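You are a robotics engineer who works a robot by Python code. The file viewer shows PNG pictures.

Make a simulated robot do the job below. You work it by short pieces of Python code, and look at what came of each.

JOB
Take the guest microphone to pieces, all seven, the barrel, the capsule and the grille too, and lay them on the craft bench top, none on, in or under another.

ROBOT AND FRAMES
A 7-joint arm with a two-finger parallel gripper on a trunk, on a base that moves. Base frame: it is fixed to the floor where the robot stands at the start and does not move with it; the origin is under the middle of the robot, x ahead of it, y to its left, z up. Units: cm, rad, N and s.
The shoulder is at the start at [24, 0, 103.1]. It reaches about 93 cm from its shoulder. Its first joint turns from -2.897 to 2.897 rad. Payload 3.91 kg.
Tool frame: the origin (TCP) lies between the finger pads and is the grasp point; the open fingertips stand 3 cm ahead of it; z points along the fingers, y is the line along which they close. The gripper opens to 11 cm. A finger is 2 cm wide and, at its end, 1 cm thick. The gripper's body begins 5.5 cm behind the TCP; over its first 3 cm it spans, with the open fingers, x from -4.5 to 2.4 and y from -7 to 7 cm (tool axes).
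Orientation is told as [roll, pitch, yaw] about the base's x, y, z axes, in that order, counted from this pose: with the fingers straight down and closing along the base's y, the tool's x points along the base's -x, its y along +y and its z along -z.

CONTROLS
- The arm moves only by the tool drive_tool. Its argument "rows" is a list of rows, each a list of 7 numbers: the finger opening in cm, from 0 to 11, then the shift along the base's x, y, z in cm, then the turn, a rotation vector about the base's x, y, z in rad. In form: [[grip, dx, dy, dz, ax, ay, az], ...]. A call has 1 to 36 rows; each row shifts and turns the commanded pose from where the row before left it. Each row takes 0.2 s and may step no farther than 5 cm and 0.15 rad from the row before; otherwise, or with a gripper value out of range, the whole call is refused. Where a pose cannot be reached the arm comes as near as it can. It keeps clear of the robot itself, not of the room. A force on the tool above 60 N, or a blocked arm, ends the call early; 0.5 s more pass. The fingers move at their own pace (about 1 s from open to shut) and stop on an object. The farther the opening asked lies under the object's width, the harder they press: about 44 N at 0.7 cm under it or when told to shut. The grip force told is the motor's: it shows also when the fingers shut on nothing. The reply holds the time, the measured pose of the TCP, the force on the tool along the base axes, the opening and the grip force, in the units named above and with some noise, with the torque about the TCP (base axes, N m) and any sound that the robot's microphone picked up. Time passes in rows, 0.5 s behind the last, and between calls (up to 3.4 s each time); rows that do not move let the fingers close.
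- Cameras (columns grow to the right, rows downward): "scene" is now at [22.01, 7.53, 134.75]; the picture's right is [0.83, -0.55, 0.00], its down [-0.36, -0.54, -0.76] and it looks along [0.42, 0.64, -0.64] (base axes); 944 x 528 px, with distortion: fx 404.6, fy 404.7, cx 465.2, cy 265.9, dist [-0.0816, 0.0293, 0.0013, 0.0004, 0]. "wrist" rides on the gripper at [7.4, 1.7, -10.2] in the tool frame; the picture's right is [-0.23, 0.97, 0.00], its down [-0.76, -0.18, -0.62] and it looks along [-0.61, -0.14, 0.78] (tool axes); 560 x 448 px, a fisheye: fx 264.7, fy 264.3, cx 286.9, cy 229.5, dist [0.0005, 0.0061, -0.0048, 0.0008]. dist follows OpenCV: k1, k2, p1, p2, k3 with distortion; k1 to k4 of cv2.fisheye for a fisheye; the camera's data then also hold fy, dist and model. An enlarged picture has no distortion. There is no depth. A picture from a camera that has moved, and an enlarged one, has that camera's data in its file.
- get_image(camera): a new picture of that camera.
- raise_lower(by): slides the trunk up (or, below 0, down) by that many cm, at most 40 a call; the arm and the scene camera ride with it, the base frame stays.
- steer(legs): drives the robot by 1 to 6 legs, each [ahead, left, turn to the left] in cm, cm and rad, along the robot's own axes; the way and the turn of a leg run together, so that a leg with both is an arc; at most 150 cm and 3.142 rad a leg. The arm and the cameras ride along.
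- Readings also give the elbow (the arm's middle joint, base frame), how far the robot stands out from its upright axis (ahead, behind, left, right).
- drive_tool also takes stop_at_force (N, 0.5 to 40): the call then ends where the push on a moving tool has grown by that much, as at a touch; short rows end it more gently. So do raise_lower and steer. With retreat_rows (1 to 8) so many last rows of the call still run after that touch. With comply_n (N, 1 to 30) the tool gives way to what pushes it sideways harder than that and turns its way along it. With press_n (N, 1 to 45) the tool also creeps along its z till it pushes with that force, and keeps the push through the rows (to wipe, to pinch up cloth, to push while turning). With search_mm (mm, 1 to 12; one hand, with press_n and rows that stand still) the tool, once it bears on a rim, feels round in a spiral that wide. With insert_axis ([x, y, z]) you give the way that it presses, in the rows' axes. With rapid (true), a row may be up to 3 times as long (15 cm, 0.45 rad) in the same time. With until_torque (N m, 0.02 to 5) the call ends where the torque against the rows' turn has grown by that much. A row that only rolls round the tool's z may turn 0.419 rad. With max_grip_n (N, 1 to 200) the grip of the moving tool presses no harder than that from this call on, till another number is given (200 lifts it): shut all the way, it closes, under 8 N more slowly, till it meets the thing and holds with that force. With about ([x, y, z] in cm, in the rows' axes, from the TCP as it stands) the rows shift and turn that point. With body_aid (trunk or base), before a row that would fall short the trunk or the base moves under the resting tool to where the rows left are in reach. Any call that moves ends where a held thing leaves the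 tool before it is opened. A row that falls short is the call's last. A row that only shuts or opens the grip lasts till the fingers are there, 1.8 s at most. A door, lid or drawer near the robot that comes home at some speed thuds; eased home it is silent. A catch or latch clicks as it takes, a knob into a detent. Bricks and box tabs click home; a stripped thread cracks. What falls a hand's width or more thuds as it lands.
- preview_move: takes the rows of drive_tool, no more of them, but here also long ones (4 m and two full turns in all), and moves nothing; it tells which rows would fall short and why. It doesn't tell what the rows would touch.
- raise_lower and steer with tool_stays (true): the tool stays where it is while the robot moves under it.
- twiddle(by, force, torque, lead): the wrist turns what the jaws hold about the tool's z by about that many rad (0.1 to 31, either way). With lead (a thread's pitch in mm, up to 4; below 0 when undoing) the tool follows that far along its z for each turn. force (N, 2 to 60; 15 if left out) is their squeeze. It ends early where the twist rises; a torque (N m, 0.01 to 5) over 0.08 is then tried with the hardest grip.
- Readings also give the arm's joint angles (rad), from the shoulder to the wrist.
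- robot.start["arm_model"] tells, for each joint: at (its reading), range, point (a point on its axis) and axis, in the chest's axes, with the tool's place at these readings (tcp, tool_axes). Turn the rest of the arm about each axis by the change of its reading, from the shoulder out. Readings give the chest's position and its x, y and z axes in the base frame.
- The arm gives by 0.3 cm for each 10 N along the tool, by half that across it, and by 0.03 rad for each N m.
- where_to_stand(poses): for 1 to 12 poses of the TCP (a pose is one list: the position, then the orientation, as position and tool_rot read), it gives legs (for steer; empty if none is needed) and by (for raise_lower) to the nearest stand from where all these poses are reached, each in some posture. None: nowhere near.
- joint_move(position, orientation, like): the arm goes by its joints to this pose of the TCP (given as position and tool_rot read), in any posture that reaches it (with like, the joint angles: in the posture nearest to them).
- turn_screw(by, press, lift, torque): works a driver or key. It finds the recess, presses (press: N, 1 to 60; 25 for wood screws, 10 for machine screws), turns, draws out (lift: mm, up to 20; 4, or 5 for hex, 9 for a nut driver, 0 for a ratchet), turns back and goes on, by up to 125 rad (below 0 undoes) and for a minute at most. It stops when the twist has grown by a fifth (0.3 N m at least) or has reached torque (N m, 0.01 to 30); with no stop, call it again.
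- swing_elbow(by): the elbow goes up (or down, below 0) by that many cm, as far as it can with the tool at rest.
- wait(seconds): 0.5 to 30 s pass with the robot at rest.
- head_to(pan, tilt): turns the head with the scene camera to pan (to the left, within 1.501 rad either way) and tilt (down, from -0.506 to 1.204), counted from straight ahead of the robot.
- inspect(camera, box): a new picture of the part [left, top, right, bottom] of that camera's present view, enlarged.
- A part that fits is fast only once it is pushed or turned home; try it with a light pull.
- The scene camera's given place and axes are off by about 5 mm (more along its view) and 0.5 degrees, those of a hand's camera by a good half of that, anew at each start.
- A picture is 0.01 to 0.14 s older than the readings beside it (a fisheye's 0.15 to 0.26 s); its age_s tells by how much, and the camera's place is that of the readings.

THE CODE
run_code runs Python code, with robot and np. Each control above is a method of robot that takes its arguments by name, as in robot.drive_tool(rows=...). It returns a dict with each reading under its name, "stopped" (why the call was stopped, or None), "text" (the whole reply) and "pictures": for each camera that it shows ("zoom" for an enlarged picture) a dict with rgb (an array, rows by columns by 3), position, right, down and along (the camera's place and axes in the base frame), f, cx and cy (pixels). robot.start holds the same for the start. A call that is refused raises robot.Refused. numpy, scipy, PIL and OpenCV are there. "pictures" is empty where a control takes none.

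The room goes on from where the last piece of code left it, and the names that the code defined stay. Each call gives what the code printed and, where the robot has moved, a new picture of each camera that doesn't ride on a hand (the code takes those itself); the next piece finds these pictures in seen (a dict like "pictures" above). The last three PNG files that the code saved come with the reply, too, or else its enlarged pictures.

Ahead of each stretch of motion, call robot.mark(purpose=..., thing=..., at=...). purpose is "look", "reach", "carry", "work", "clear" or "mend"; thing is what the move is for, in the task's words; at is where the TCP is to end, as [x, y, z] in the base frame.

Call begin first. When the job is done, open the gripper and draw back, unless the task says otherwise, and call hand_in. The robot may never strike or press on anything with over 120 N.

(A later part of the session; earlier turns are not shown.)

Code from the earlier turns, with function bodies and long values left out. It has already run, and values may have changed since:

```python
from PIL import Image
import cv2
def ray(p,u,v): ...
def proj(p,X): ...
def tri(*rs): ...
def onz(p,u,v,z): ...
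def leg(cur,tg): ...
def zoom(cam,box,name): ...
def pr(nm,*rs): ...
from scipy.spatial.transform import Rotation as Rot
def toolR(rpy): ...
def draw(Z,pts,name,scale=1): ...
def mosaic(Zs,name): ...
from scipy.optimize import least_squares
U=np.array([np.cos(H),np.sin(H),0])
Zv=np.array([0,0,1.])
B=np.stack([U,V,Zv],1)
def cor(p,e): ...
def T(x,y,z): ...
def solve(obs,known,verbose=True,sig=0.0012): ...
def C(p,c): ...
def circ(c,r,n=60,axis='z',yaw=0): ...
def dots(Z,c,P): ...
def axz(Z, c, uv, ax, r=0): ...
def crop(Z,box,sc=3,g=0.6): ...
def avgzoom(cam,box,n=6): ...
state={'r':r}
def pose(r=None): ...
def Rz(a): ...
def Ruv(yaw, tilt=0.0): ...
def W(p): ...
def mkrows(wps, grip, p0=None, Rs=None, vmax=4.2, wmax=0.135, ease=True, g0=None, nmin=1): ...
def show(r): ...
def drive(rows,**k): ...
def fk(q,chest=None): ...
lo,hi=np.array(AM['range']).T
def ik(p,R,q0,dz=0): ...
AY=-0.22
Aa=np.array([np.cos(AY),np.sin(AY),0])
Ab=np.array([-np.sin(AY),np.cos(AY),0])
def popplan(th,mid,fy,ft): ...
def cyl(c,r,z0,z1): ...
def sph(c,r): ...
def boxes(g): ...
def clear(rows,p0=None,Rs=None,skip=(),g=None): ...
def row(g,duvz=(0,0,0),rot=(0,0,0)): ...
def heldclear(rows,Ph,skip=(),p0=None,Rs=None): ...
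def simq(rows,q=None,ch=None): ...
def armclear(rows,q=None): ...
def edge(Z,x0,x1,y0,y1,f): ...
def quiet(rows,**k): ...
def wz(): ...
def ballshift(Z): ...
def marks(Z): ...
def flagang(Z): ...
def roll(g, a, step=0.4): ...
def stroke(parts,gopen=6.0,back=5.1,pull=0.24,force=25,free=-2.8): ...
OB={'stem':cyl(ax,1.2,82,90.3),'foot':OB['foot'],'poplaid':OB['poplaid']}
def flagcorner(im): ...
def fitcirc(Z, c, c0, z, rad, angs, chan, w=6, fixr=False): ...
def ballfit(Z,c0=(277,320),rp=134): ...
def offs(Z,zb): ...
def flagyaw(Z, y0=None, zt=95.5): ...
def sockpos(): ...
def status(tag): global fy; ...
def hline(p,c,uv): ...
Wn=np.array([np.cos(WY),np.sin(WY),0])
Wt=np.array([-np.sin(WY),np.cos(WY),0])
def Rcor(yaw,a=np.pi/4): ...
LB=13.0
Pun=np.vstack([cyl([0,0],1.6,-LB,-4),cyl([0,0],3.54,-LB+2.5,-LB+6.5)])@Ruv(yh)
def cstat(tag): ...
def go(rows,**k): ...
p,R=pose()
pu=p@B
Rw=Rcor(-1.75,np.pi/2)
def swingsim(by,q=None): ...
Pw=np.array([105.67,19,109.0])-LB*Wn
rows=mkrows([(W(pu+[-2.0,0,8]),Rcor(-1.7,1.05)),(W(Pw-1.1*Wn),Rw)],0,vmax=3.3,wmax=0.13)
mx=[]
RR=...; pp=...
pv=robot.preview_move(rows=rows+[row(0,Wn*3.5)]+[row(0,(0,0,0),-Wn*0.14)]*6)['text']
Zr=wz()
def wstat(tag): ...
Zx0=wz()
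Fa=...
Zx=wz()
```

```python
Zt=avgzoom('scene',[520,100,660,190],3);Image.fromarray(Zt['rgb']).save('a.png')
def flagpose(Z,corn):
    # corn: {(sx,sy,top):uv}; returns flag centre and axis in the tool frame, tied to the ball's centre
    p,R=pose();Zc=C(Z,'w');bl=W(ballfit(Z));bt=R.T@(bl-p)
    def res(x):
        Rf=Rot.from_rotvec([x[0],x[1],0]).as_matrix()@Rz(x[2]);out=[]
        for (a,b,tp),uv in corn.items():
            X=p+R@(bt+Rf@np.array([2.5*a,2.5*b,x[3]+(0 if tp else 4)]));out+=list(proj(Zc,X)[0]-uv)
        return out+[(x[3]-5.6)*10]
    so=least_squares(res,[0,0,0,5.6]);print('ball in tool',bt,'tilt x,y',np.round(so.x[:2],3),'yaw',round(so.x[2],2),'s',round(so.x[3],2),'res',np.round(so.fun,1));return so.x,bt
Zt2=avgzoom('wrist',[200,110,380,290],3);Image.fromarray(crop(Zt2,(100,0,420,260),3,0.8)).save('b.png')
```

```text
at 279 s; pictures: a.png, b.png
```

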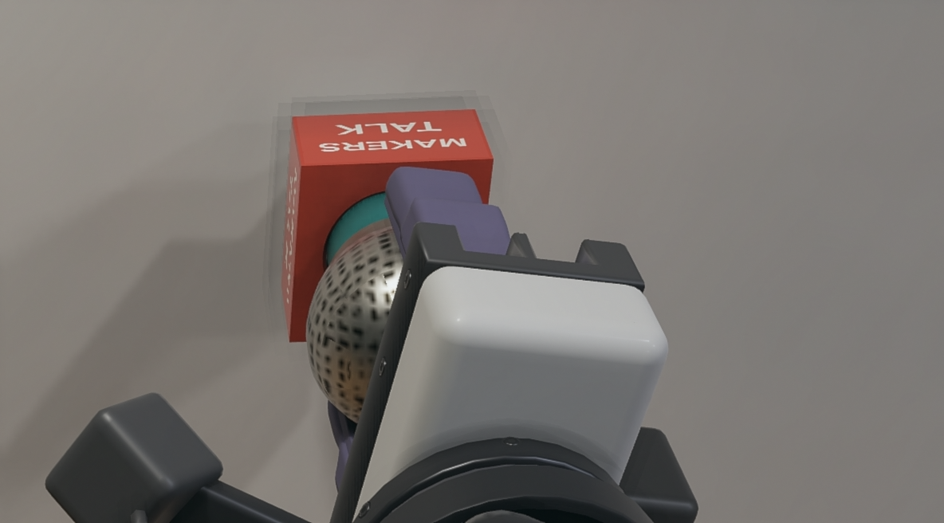

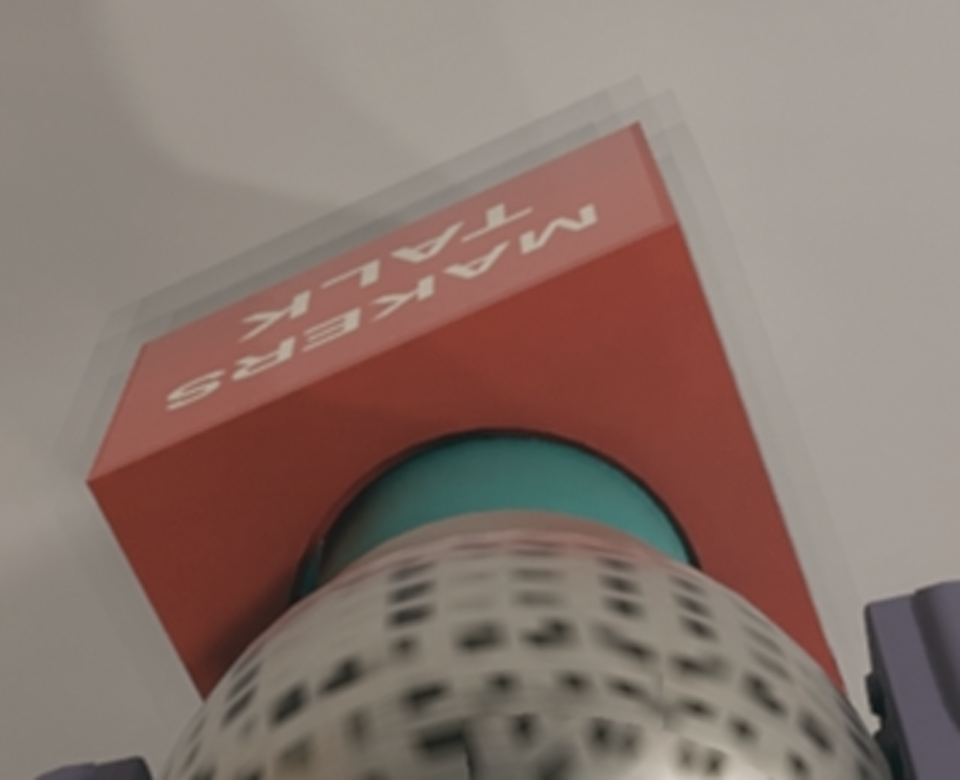

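```python
p,R=pose();bl=ballfit(Zt2);print('ball',bl,'tool axis uv',(B.T@R)[:,2],'x',(B.T@R)[:,0],'y',(B.T@R)[:,1])
# flag axes: a = along barrel (to the wall), l = left, z = up
wc={(-1,1,-1):(100+88/3,482/3),(-1,1,1):(100+677/3,222/3),(1,1,-1):(100+143/3,345/3),(1,1,1):(100+640/3,121/3)}
scn={(1,1,1):(293,115),(1,-1,1):(475,109),(-1,1,1):(302,165),(-1,-1,1):(493,158),(-1,1,-1):(290,342)}
def fres(x,use):
    Rf=Rot.from_rotvec(x[:3]).as_matrix();out=[]
    for Zz,c,cc in use:
        for k,uv in cc.items(): out+=list(proj(C(Zz,c),W(x[3:6]+Rf@(np.array(k)*[2,2.5,2.5])))[0]-uv)
    return out
for use in ([(Zt2,'w',wc)],[(Zt,'s',scn)]):
    so=least_squares(fres,[0,0,0,101,19,109],args=(use,));Rf=Rot.from_rotvec(so.x[:3]).as_matrix()
    dv=so.x[3:6]-bl
    print('axis',np.round(Rf[:,0],3).tolist(),'centre',so.x[3:6],'from ball',np.round(dv/np.linalg.norm(dv),3).tolist(),round(np.linalg.norm(dv),2),'res',np.round(so.fun,1))
```

```text
ball [ 93.57  18.83 109.33] tool axis uv [ 1.    0.04 -0.  ] x [-0.04  1.    0.09] y [ 0.01 -0.09  1.  ]
axis [0.999, -0.015, -0.052] centre [101.38  18.44 108.76] from ball [0.996, -0.049, -0.073] 7.85 res [-0.2  0.   0.2  0.   0.3 -0.1 -0.3  0. ]
axis [0.999, -0.011, -0.052] centre [101.5   18.64 108.64] from ball [0.996, -0.024, -0.087] 7.96 res [-0.2  0.8  0.2 -0.4 -0.3  0.2  0.7  0.2 -0.3 -0.8]
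at 279 s; pictures: none, as the robot has not moved
```

```python
def cop(axis,wn=Wn,e1=Wt,e2=Zv):
    r=state['r'];p,R=pose();F=np.array(r['contact_force'])@B+[0,0,2.7];Tq=np.array(r['ft_torque'])@B
    bc=ballfit(wz())-p@B;Tq=Tq-np.cross((bc+5.5*axis)/100,[0,0,-2.7]);c=(bc+12*axis)/100
    Tc=Tq-np.cross(c,F);Fn=F@wn
    print('N %.1f side %.1f %.1f  load off centre: %.2f %.2f cm  spin torque %.2f'%(-Fn,F@e1,F@e2,-100*(Tc@e2)/Fn,100*(Tc@e1)/Fn,Tc@wn),'w',r['gripper_width'],r['stopped'],[l for l in r['text'].split('\n') if 'heard' in l or 'leant' in l]);return bc
a0=np.array([1,-0.022,-0.054]);a0/=np.linalg.norm(a0)
bc=cop(a0)
rv=np.cross(a0,Wn);pv_=bc+12*a0
sh=-np.cross(rv,pv_)
print(rv,sh)
go([row(0,-Wn*0.4+sh/4,rv/4)]*2+[row(0,Wn*0.4+sh/4,rv/4)]*2)
bc=cop(Wn)
Zt=avgzoom('scene',[520,100,660,190],2);Zt2=wz();Image.fromarray(np.hstack([Zt['rgb'][:,150:650],Zt2['rgb'][:523]])).save('a.png')
```

```text
N 39.7 side -1.5 -2.5  load off centre: 1.12 1.08 cm  spin torque 0.10 w 4.77 None []
[ 0.   -0.05  0.05] [-0.04 -0.62 -0.68]
N 38.8 side 3.1 -0.1  load off centre: -1.41 -0.71 cm  spin torque 0.05 w 4.78 None []
at 281 s; pictures: scene, a.png
```

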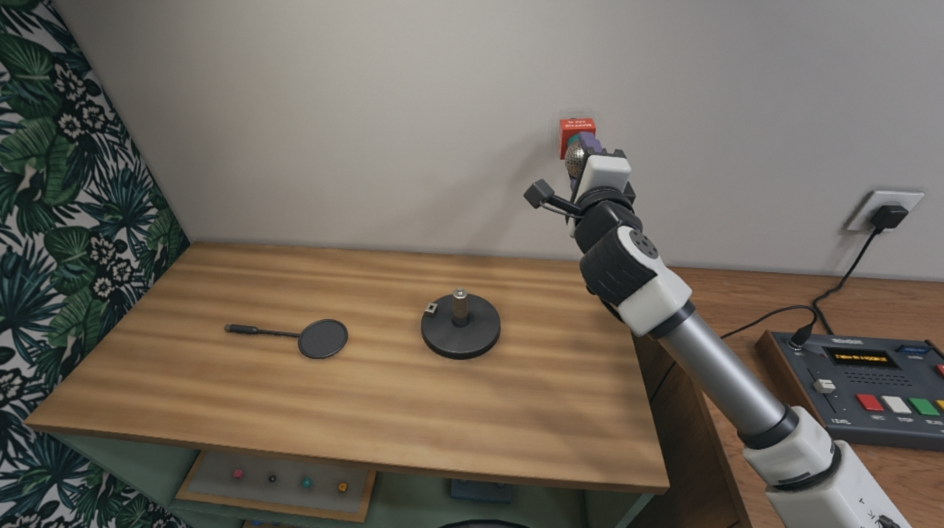

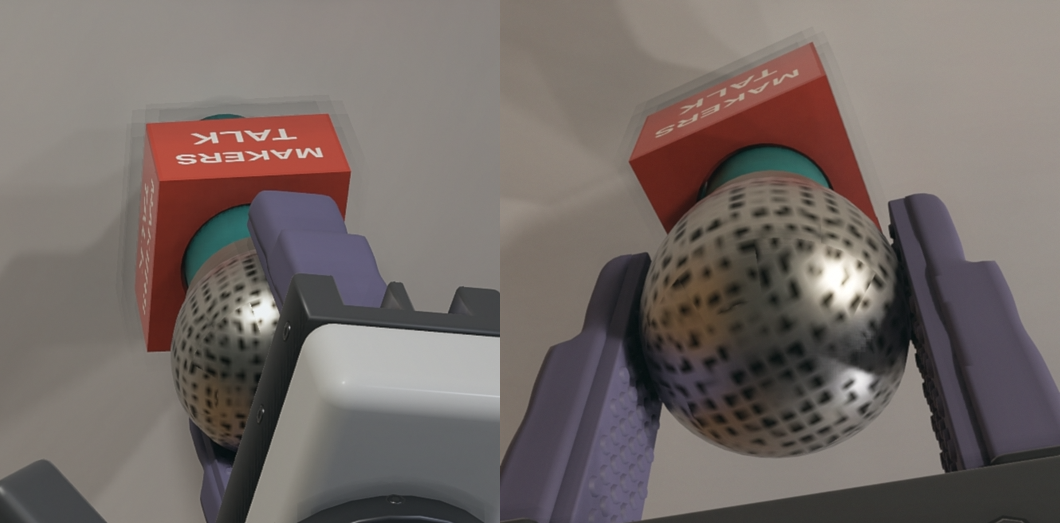

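```python
def copv(axis=Wn):
    r=state['r'];p,R=pose();F=np.array(r['contact_force'])@B+[0,0,2.7];Tq=np.array(r['ft_torque'])@B
    Zz=wz();bc=ballfit(Zz)-p@B;Tq=Tq-np.cross((bc+5.5*axis)/100,[0,0,-2.7]);c=(bc+12*axis)/100
    Tc=Tq-np.cross(c,F);Fn=F@Wn;o=np.array([-100*(Tc@Zv)/Fn,100*(Tc@Wt)/Fn])
    print('N %.1f side %.1f %.1f  off centre: %.2f %.2f  spin %.2f'%(-Fn,F@Wt,F[2],o[0],o[1],Tc@Wn),'w',r['gripper_width'],r['stopped'],[l for l in r['text'].split('\n') if 'heard' in l or 'leant' in l]);return o,bc,Tc@Wn
o=np.array([-1.41,-0.71])
for i in range(4):
    go([row(0,-0.06*(o[0]*Wt+o[1]*Zv))]);o,bc,ts=copv()
    if np.linalg.norm(o)<0.8: break
Zr=wz()
if np.linalg.norm(o)<1.0:
    w_=-Wn*0.025
    go([row(0,-np.cross(w_,bc),w_)]*4);o,bc,ts=copv()
Zx=wz();print(ballshift(Zx));Image.fromarray(np.hstack([Zr['rgb'],Zx['rgb']])).save('a.png')
```

```text
N 37.4 side 2.4 -0.3  off centre: -1.24 -0.67  spin 0.00 w 4.78 None []
N 37.4 side 0.3 -1.2  off centre: -0.48 -0.44  spin 0.03 w 4.77 None []
N 38.2 side 0.2 -1.8  off centre: -0.44 -0.20  spin 0.20 w 4.78 None []
(0, 0, 0.99)
at 282 s; pictures: scene, a.png
```

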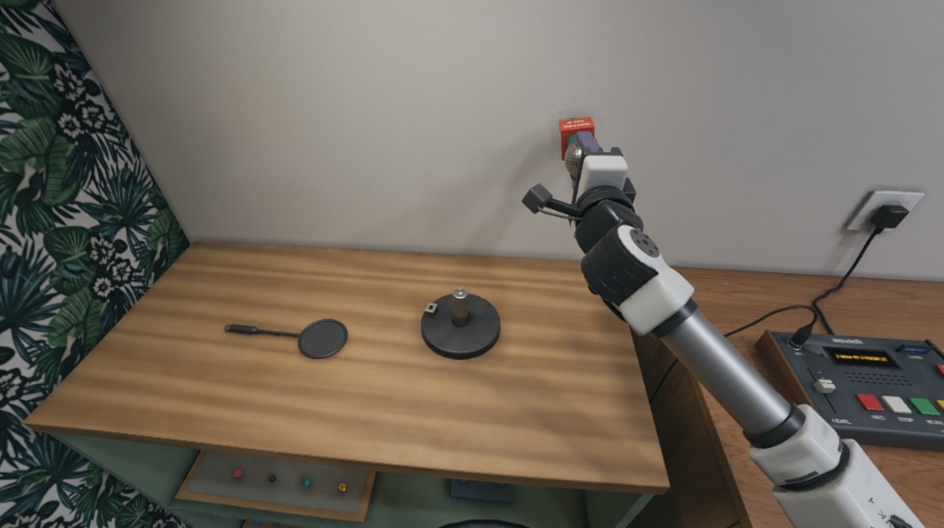

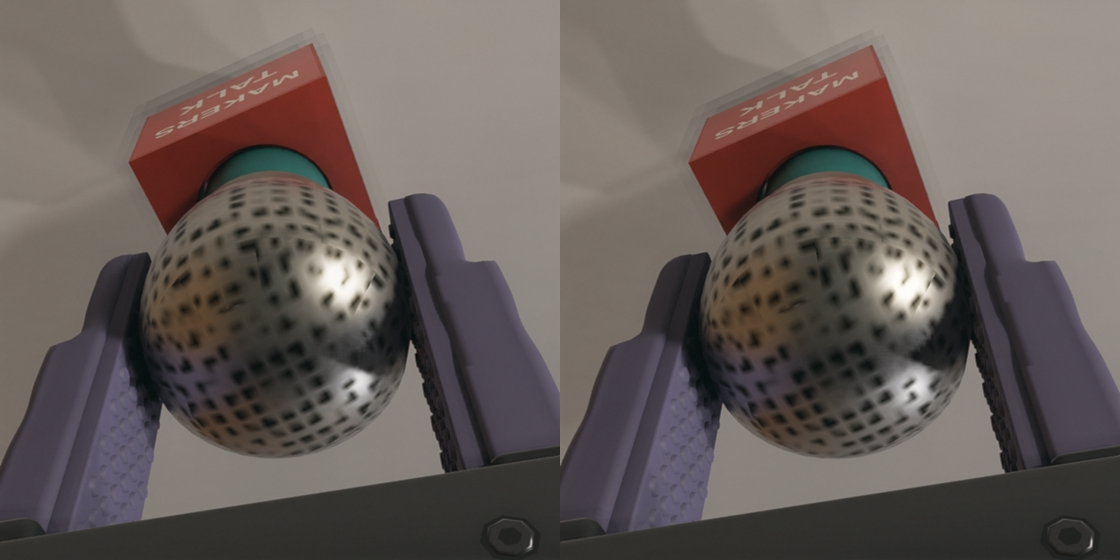

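```python
def flagcorners(Z):
    # four corners of the flag's side facing the wrist camera, picked from the red outline and refined by a box fit
    Zc=C(Z,'w');im=cv2.GaussianBlur(Z['rgb'].astype(np.float32),(0,0),0.8);red=np.clip(((im[...,0]-im[...,1])/(im[...,0]+8)-0.2)/0.1,0,1)
    return red
def unitpose(Z,x0):
    # axis of the unit in the tool frame (tilt x, tilt y), flag yaw, flag's distance from the ball's centre
    p,R=pose();Zc=C(Z,'w');bt=R.T@(W(ballfit(Z))-p)
    im=cv2.GaussianBlur(Z['rgb'].astype(np.float32),(0,0),1.0);red=np.clip(((im[...,0]-im[...,1])/(im[...,0]+8)-0.27)/0.1,0,1)
    use=np.ones(red.shape,np.uint8);cv2.circle(use,(277,322),150,0,-1);cv2.circle(use,(272,215),92,0,-1);use[190:,380:]=0;use[250:]=0
    def pts_(x):
        Rf=Rot.from_rotvec([x[0],x[1],0]).as_matrix()@Rz(x[2])
        return proj(Zc,p+(bt+np.array([[2.5*a,2.5*b,x[3]+z] for a in(-1,1) for b in(-1,1) for z in(0,4)])@Rf.T)@R.T)
    def cost(x):
        m=np.zeros(red.shape,np.uint8);cv2.fillConvexPoly(m,cv2.convexHull((pts_(x)*16).astype(np.int32)),255,cv2.LINE_AA,4)
        return float((np.abs(m/255.-red)*use).sum())+300*(x[3]-5.8)**2
    from scipy.optimize import minimize
    x0=np.array(x0,float);x0[2]=min(x0[2]+np.arange(-0.8,0.8,0.05),key=lambda y:cost([x0[0],x0[1],y,x0[3]]))
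    so=minimize(cost,x0,method='Nelder-Mead',options=dict(initial_simplex=x0+np.vstack([np.zeros(4),np.diag([0.03,0.03,0.05,0.2])]),xatol=1e-3,fatol=1))
    im2=Z['rgb'].copy()
    for q in pts_(so.x): cv2.circle(im2,(int(q[0]),int(q[1])),2,(0,255,0),-1)
    return so.x,bt,im2
p,R=pose();at=R.T@W(Wn);print('axis in tool from the wall',np.round(at,3).tolist())
x,bt,im2=unitpose(wz(),[-at[1],at[0],0,5.8]);print(np.round(x,3).tolist(),bt,'axis',np.round(Rot.from_rotvec([x[0],x[1],0]).as_matrix()[:,2],3).tolist());Image.fromarray(im2).save('a.png')
fyaw=x[2]
th=np.radians(25);dw=-Ab*np.sin(th)-Zv*np.cos(th)
ax=np.array([85.3,35.22]);A0=np.array([ax[0],ax[1],82.0])
endc=A0+Ab*(1.2+1.6*np.cos(th))+Zv*1.09
Rat=Rot.from_rotvec(np.cross([0,0,1],at)).as_matrix()     # unit frame in the tool frame
def Rwedge(yaw,t=th): return Rot.from_rotvec(-t*W(Aa)).as_matrix()@Ruv(yaw)@Rat.T
et=bt+12*at
for k in range(-2,1):
    yw=AY+fyaw+k*np.pi/2;Rq=Rwedge(yw);print(k,yw,(B.T@Rq@Rat)[:,2],dw,'flag x',(B.T@Rq@Rat@Rz(fyaw))[:,0]@np.stack([Aa,Ab],1))
```

```text
axis in tool from the wall [-0.059, -0.05, 0.997]
[0.057, -0.157, -0.162, 5.741] [0.   0.07 0.77] axis [-0.157, -0.056, 0.986]
-2 -3.523407753507336 [-0.09 -0.41 -0.91] [-0.09 -0.41 -0.91] flag x [1. 0.]
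-1 -1.9526114267124393 [-0.09 -0.41 -0.91] [-0.09 -0.41 -0.91] flag x [-0.    0.91]
0 -0.3818150999175428 [-0.09 -0.41 -0.91] [-0.09 -0.41 -0.91] flag x [-1. -0.]
at 282 s; pictures: a.png
```

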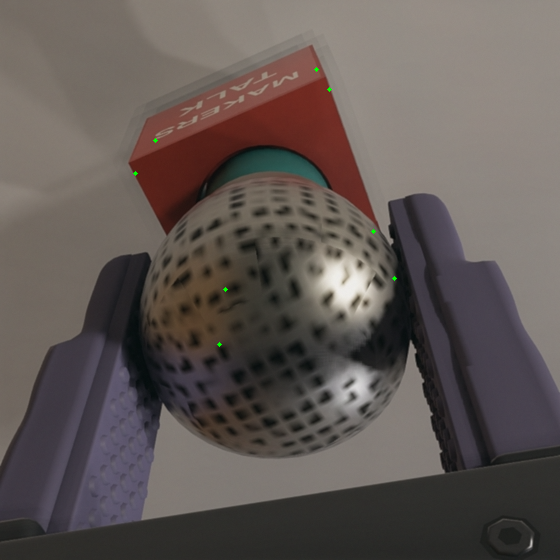

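```python
YW=-2.05;Rq=Rwedge(YW)
def tcp_for(end,Rr): return W(end)-Rr@et
Pwedge=tcp_for(endc,Rq);Ppre=tcp_for(endc-dw*2.6,Rq);print(Pwedge@B,Ppre@B)
fl=np.array([[2.5*x,2.5*y,z] for x,y in [(1,t) for t in np.linspace(-1,1,7)]+[(-1,t) for t in np.linspace(-1,1,7)]+[(t,1) for t in np.linspace(-1,1,7)]+[(t,-1) for t in np.linspace(-1,1,7)] for z in (5.5,6.8,8.2,9.5)])@Rz(fyaw).T
Pun=np.vstack([cyl([0,0],1.6,3,12)@B,fl])@Rat.T+bt
blk=np.array([[x,y,z] for x in np.linspace(-1.05,1.05,6) for y in (4.63,5.4,6.18) for z in (0.5,1.55)])
OB['block']=(A0+blk[:,:1]*Aa+blk[:,1:2]*Ab+blk[:,2:]*Zv)@B.T;OB['foot']=np.vstack([cyl(ax,7,80,82),cyl(ax,4,81.5,82)])
robot.mark(purpose='carry',thing='barrel of the guest microphone',at=Pwedge.tolist())
go([row(0,-Wn*0.7),row(0,-Wn*1.2),row(0,-Wn*1.2)]);wstat('off')
p,R=pose();pu=p@B
rows=mkrows([(W(pu+[-3,5,0.5]),Rcor(-1.6,1.15)),(W([87,36,108.5]),Rot.from_rotvec(-0.15*W(Aa)).as_matrix()@Rcor(-1.8,0.45)),(tcp_for(endc-dw*9.5+Ab*0.8,Rq),Rwedge(YW+0.05,0.38)),(Ppre,Rq)],0,vmax=3.3,wmax=0.135)
print(len(rows));heldclear(rows,Pun);clear(rows,g=4.9);armclear(rows)
pp=p.copy();RR=R.copy();mx=[]
for rw in rows:
    pp=pp+rw[1:4];RR=Rot.from_rotvec(rw[4:]).as_matrix()@RR;mx.append(((Pun@RR.T+pp)@U).max())
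print(np.array(mx))
pv=robot.preview_move(rows=rows+[row(0,dw*4)]+[row(0,(0,0,0),-dw*0.14)]*6)['text'];print(pv)
```

```text
[86.94 43.08 94.67] [87.18 44.15 97.02]
off p [ 91.3   18.08 108.41] Fax -0.1 up -0.4 along -0.4 | Tax 0.01 Tt 0.00 Tz 0.00 w 4.78 None []
18
held {'bench': (4.8, 17), 'stem': (1.2, 17), 'foot': (3.1, 17), 'block': (1.2, 17)}
{'wall': (7.5, 'cam', 14), 'stem': (7.5, 'f1', 17)}
arm axis {'bench': (13.7, 0)} end q [ 0.37  1.9  -1.56  1.59 -1.37  1.95  0.09] elbow [ 72.35  19.31 114.7 ]
[103.82 103.22 102.3  101.28 100.16  98.99  97.78  96.53  95.23  93.85
  92.9   92.29  91.7   91.    90.62  90.33  89.99  89.83]
every row is in reach
at 284 s; pictures: scene
```

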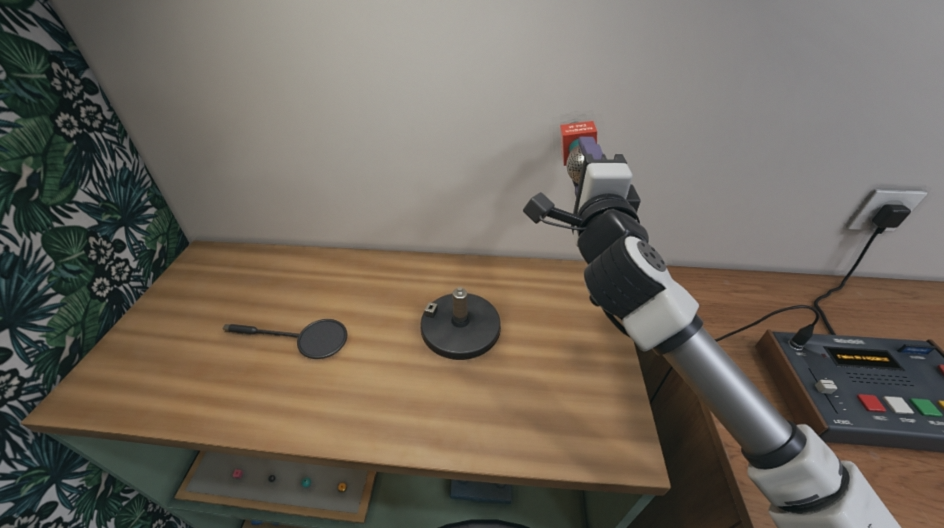

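```python
r=drive(rows)
Zj=avgzoom('scene',[380,262,520,341],4)
def endpts():
    p,R=pose();a=np.linspace(0,2*np.pi,24,endpoint=False);return p+(bt+(np.stack([1.6*np.cos(a),1.6*np.sin(a),12+0*a],1))@Rat.T)@R.T
Image.fromarray(dots(Zj,'s',np.vstack([endpts(),OB['block'][2::1],circ([ax[0],ax[1],89],1.2,20)]))).save('a.png')
Zjw=wz();Image.fromarray(Zjw['rgb']).save('b.png')
```

```text
t 287.5 uvz [87.18 44.08 97.1 ] rot [0.164, -0.359, -1.647] F [ 0.23  0.77 -3.  ] T [ 0.07 -0.03  0.  ] w 4.78 ff 44.3 
  q [0.377, 1.946, -1.604, 1.597, -1.319, 1.902, 0.082] elbow [ 71.93  19.53 116.49] stopped None
  > joints allow a turn about the tool's z of: [2.967, -2.967]
  > stops so far: 1
at 288 s; pictures: scene, a.png, b.png
```

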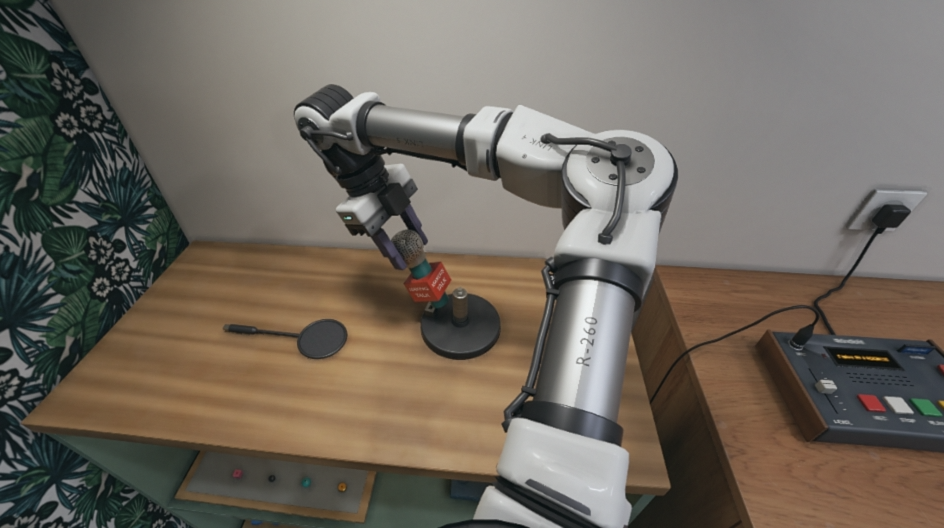

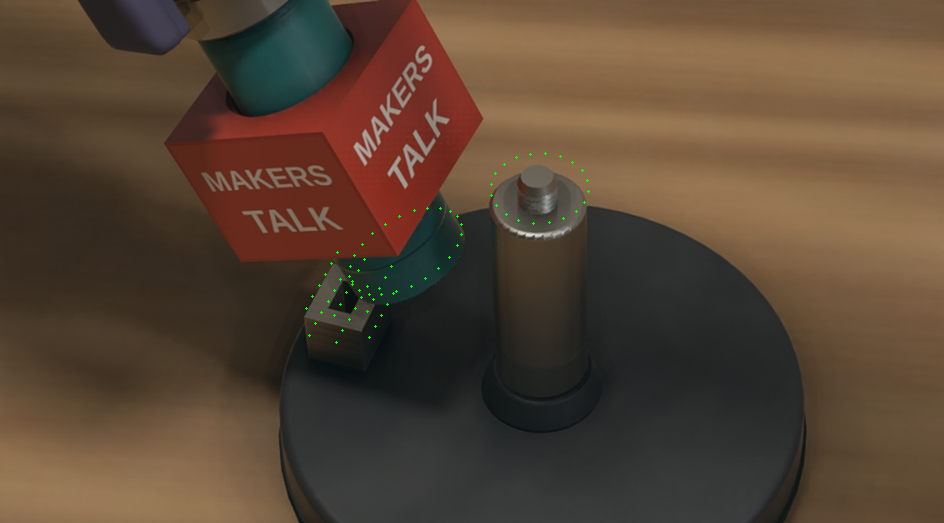

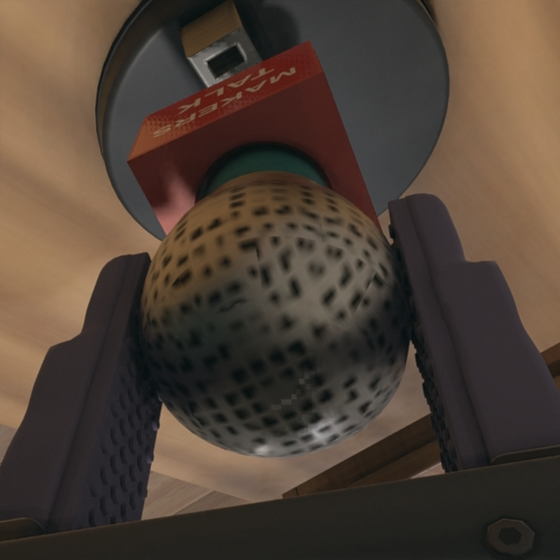

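```python
sw=onz(C(Zjw,'w'),224,63,83.55)@B-A0;print('slot by wrist, a b',sw@Aa,sw@Ab)
ss=onz(C(Zj,'s'),344,297,83.55)@B-A0;st_=onz(C(Zj,'s'),538,203,89.0)@B-A0;print('slot, stem top by scene',ss@Aa,ss@Ab,st_@Aa,st_@Ab)
from scipy.spatial import cKDTree
p,R=pose();ee=np.array([(461,240),(463,225),(452,262),(435,282),(412,297),(390,303),(372,300)])
def eres(x):
    a=np.linspace(0,2*np.pi,400);X=p+(bt+np.stack([1.6*np.cos(a),1.6*np.sin(a),12+0*a],1)@Rat.T)@R.T+W(x[0]*Aa+x[1]*Ab)
    return cKDTree(proj(C(Zj,'s'),X)).query(ee)[0]
so=min((least_squares(eres,x0,diff_step=0.05) for x0 in ([-0.3,0.05],[-0.15,-0.1])),key=lambda s:s.cost);print('end offset by scene',so.x,so.fun)
en=(p+R@et)@B-A0;print('end by model',en@Aa,en@Ab,en[2])
```

```text
slot by wrist, a b -0.3305102382411832 5.467321429307423
slot, stem top by scene -0.380150977626719 5.386581239250134 -0.5136054401122268 -0.14764728994597998
end offset by scene [-0.24 -0.17] [2.93 1.94 1.68 0.84 2.27 1.64 1.8 ]
end by model 0.009058369153563702 3.7238992460914395 3.501414793660487
at 288 s; pictures: none, as the robot has not moved
```

```python
dl2=Ab*np.cos(th)-Zv*np.sin(th)    # outward, square to the unit's axis
def jstat(tag):
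    r=state['r'];F=np.array(r['contact_force'])@B+[0,0,2.7];Tq=np.array(r['ft_torque'])@B;p,R=pose();en=(p+R@et)@B-A0
    Tb=Tq-np.cross((R@bt)@B/100,F)
    print(tag,'end a %.2f b %.2f h %.2f | Fax %.1f out %.1f a %.1f | spin %.2f Ta %.2f Tl %.2f'%(en@Aa,en@Ab,en[2],-F@dw,F@dl2,F@Aa,Tb@dw,Tb@Aa,Tb@dl2),'w',r['gripper_width'],r['stopped'] and r['stopped'][:60],[l for l in r['text'].split('\n') if 'heard' in l or 'leant' in l]);return -F@dw,F@dl2,F@Aa,Tb@dw
robot.mark(purpose='work',thing='grille of the guest microphone',at=Pwedge.tolist())
go([row(0,dw*0.4-0.1*Aa+0.02*Ab)]*2+[row(0,dw*0.3)]*9,stop_at_force=4);jstat('touch')
Zj2=avgzoom('scene',[380,262,520,341],4);Image.fromarray(crop(Zj2,(150,30,650,450),2,0.7)).save('a.png')
Zjw=wz();Image.fromarray(Zjw['rgb']).save('b.png')
```

```text
touch end a -0.16 b 2.69 h 0.89 | Fax 1.4 out 0.5 a -0.2 | spin 0.03 Ta 0.11 Tl 0.08 w 4.78 stopped in row 11: the force on the tool changed by as much  []
at 290 s; pictures: scene, a.png, b.png
```

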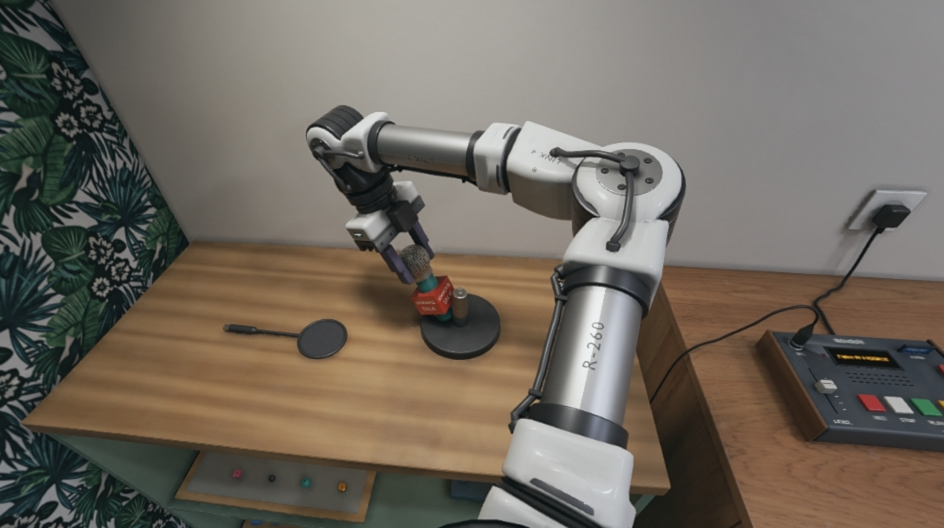

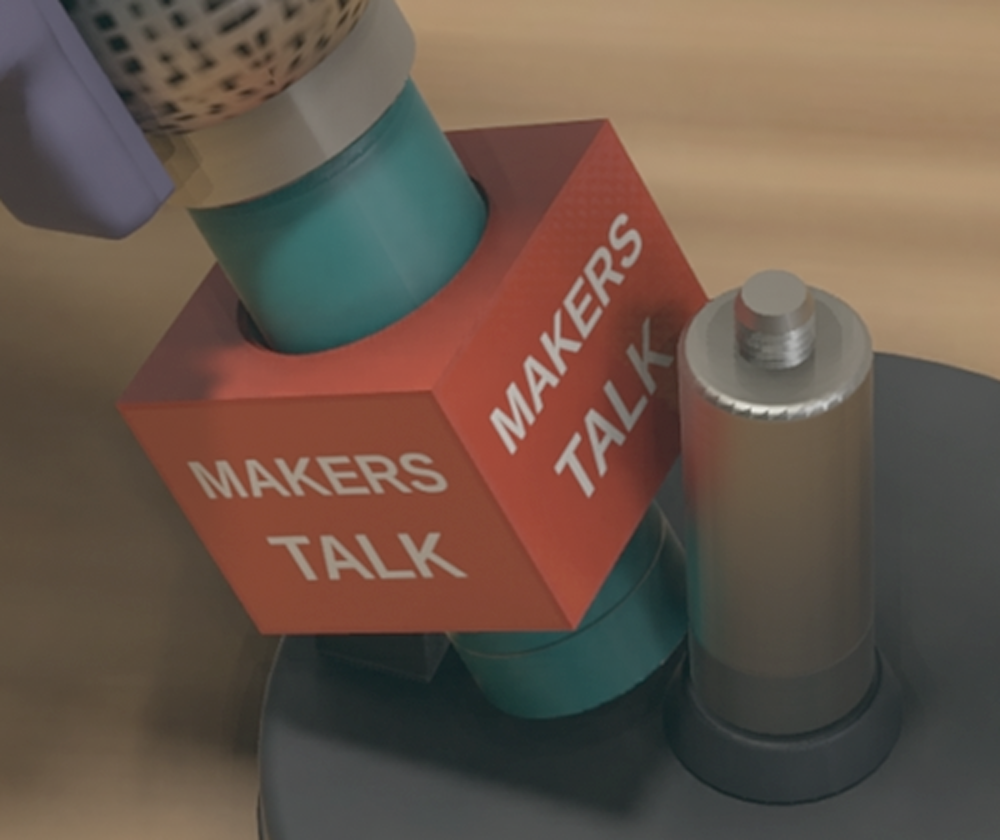

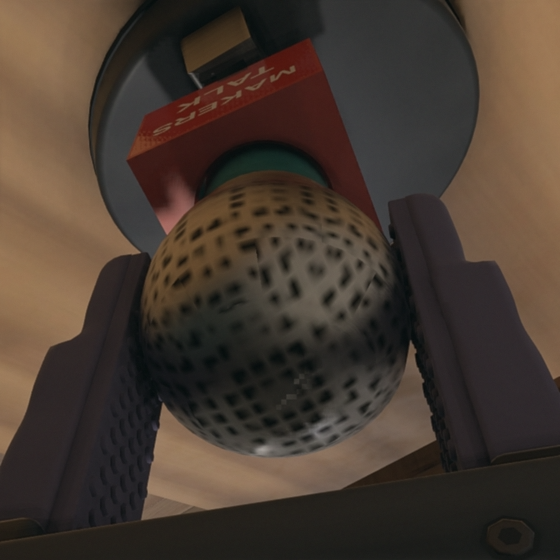

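```python
go([row(0,dw*0.3+dl2*0.06)]*4);Fa,Fo,Fq,Ts=jstat('press')
Zr=wz();Zj3=avgzoom('scene',[380,262,520,341],2)
def spin(a,n=4,extra=np.zeros(3)):
    p,R=pose();bc=(R@bt)@B;w_=-dw*a/n
    return go([row(0,-np.cross(w_,bc)+extra/n,w_)]*n,until_torque=0.85)
if state['r']['stopped'] is None:
    spin(0.1);Fa,Fo,Fq,Ts=jstat('turn')
Zx=wz();print(ballshift(Zx));Zj4=avgzoom('scene',[380,262,520,341],2)
Image.fromarray(np.hstack([crop(z,(200,80,620,440),1.5,0.7) for z in (Zj3,Zj4)])).save('a.png')
Image.fromarray(np.hstack([Zr['rgb'],Zx['rgb']])).save('b.png')
```

```text
press end a -0.23 b 2.69 h 0.82 | Fax 22.7 out -3.6 a -1.0 | spin 0.02 Ta -0.19 Tl 0.12 w 4.78 None []
turn end a -0.48 b 2.67 h 0.90 | Fax 21.3 out -3.3 a -2.3 | spin 0.10 Ta -0.03 Tl 0.37 w 4.77 None []
(0, 0, 0.99)
at 293 s; pictures: scene, a.png, b.png
```

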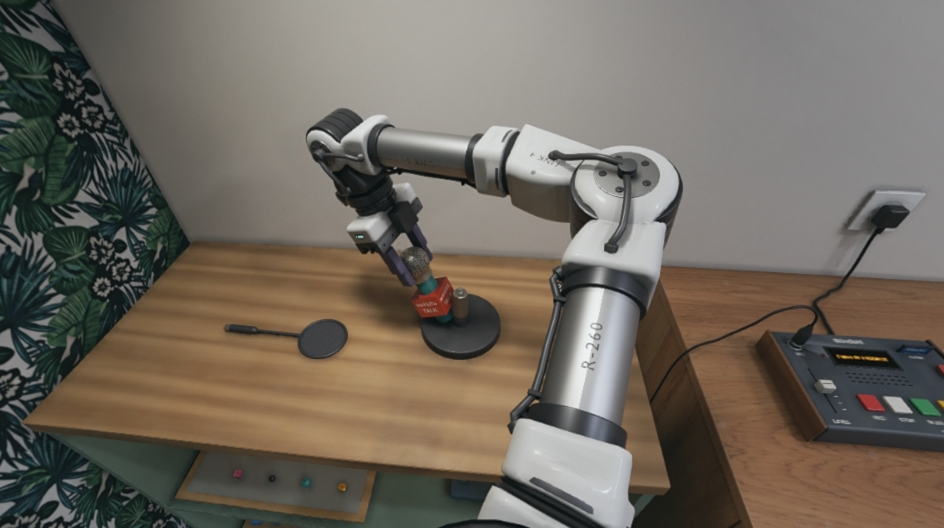

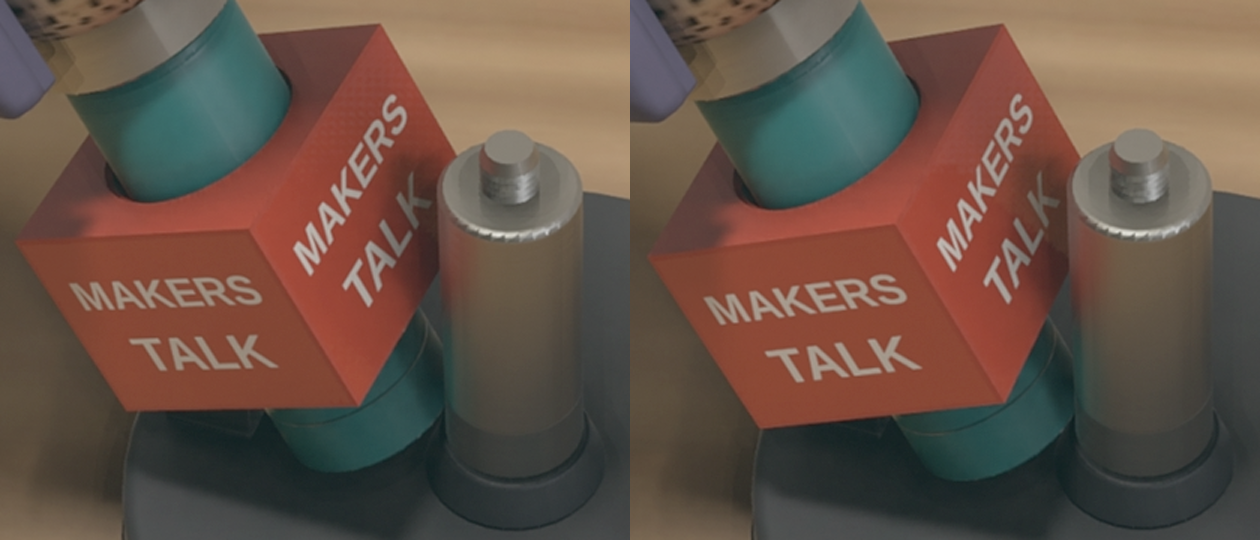

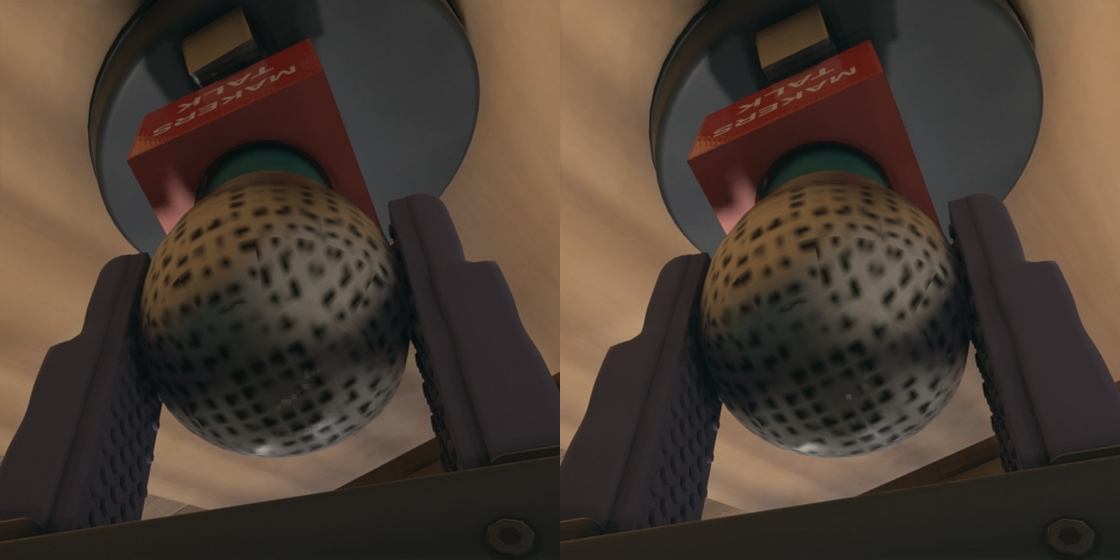

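```python
robot.mark(purpose='work',thing='grille of the guest microphone',at=(Pwedge+W(0.5*Aa)).tolist())
go([row(0,-dw*0.7-dl2*0.1),row(0,-dw*0.8-dl2*0.1)]+[row(0,Aa*0.25,dw*0.075)]*4);jstat('free')
p,R=pose();en=(p+R@et)@B-A0
go([row(0,Aa*(0.5-en@Aa)+Ab*(2.62+0.466*(en[2]-0.89)-en@Ab)+dw*0.1)]+[row(0,dw*0.2)]*7,stop_at_force=4);jstat('touch')
Zj2=avgzoom('scene',[380,262,520,341],4);Image.fromarray(crop(Zj2,(150,30,650,450),2,0.7)).save('a.png')
Zjw=wz();Image.fromarray(Zjw['rgb']).save('b.png')
```

```text
free end a 0.80 b 2.76 h 1.27 | Fax 0.2 out 0.7 a 0.1 | spin -0.00 Ta 0.06 Tl -0.04 w 4.78 None []
touch end a 0.57 b 2.56 h 0.96 | Fax -0.0 out -0.5 a -0.0 | spin -0.01 Ta 0.12 Tl -0.03 w 4.78 stopped in row 5: the force on the tool changed by as much a []
at 296 s; pictures: scene, a.png, b.png
```

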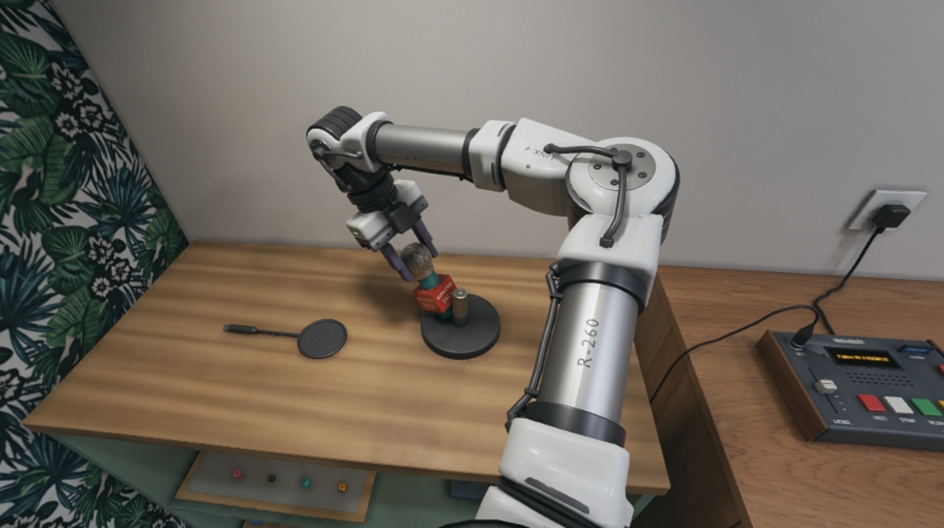

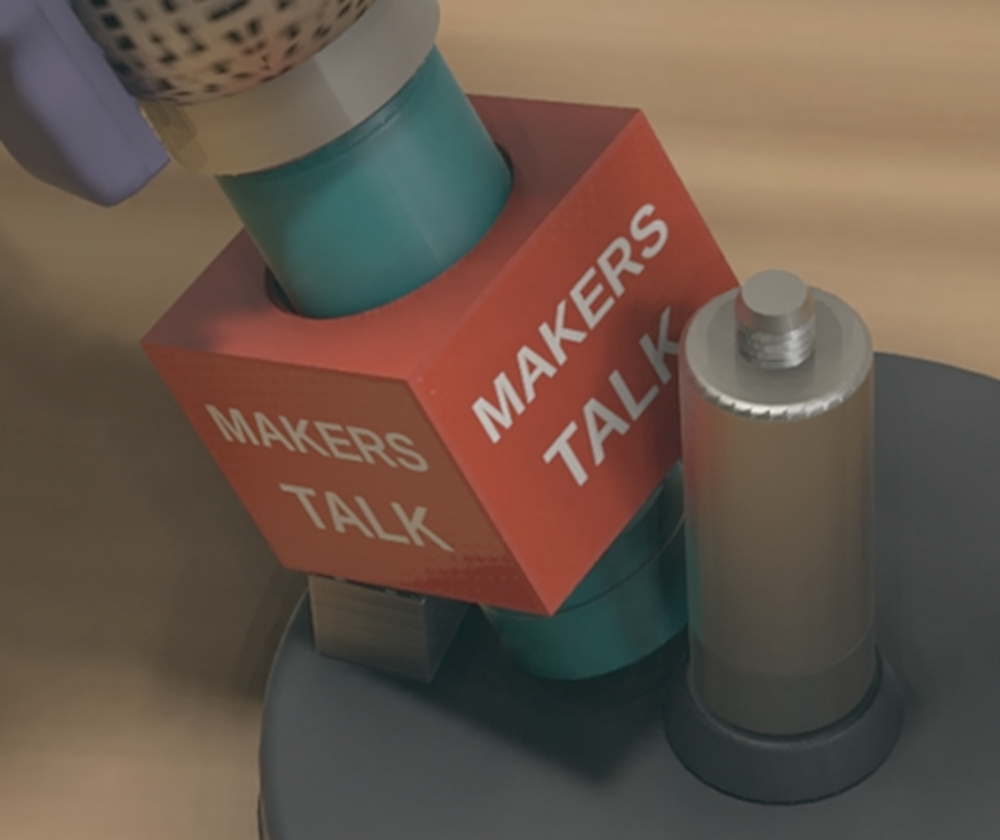

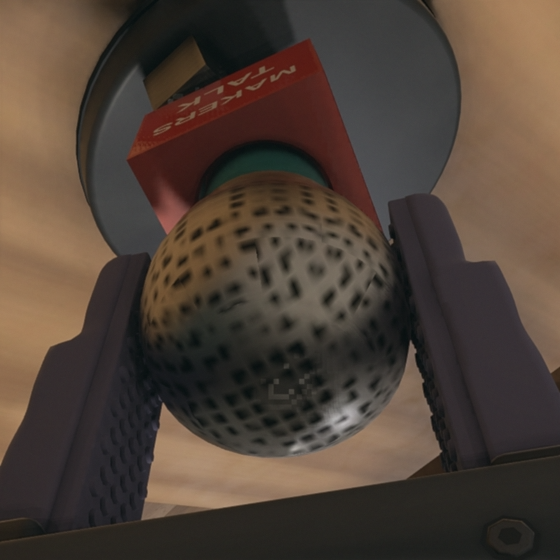

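```python
go([row(0,dw*0.32+dl2*0.1)]*4);Fa,Fo,Fq,Ts=jstat('press')
if state['r']['stopped'] is None:
    go([row(0,dw*(35-Fa)/21/2+dl2*np.clip((7+Fo)*0.09,0,0.4)/2)]*2);Fa,Fo,Fq,Ts=jstat('press')
Zr=wz();Zj3=avgzoom('scene',[380,262,520,341],2)
if state['r']['stopped'] is None:
    spin(0.05,2);Fa,Fo,Fq,Ts=jstat('turn')
    spin(0.05,2);Fa,Fo,Fq,Ts=jstat('turn')
Zx=wz();print(ballshift(Zx));Zj4=avgzoom('scene',[380,262,520,341],2)
Image.fromarray(np.hstack([crop(z,(200,80,620,440),1.5,0.7) for z in (Zj3,Zj4)])).save('a.png')
Image.fromarray(np.hstack([Zr['rgb'],Zx['rgb']])).save('b.png')
```

```text
press end a 0.53 b 2.60 h 0.74 | Fax 24.1 out -5.9 a 1.3 | spin -0.07 Ta -0.33 Tl -0.15 w 4.78 None []
press end a 0.56 b 2.62 h 0.68 | Fax 35.8 out -7.4 a 1.1 | spin -0.15 Ta -0.41 Tl -0.16 w 4.77 None []
turn end a 0.77 b 2.71 h 0.57 | Fax 33.7 out -6.0 a 2.5 | spin 0.21 Ta -0.27 Tl -0.15 w 4.77 None []
turn end a 0.81 b 2.69 h 0.56 | Fax 32.6 out -8.4 a 3.0 | spin 0.15 Ta -0.23 Tl -0.33 w 4.77 None []
(0, 0, 1.0)
at 299 s; pictures: scene, a.png, b.png
```

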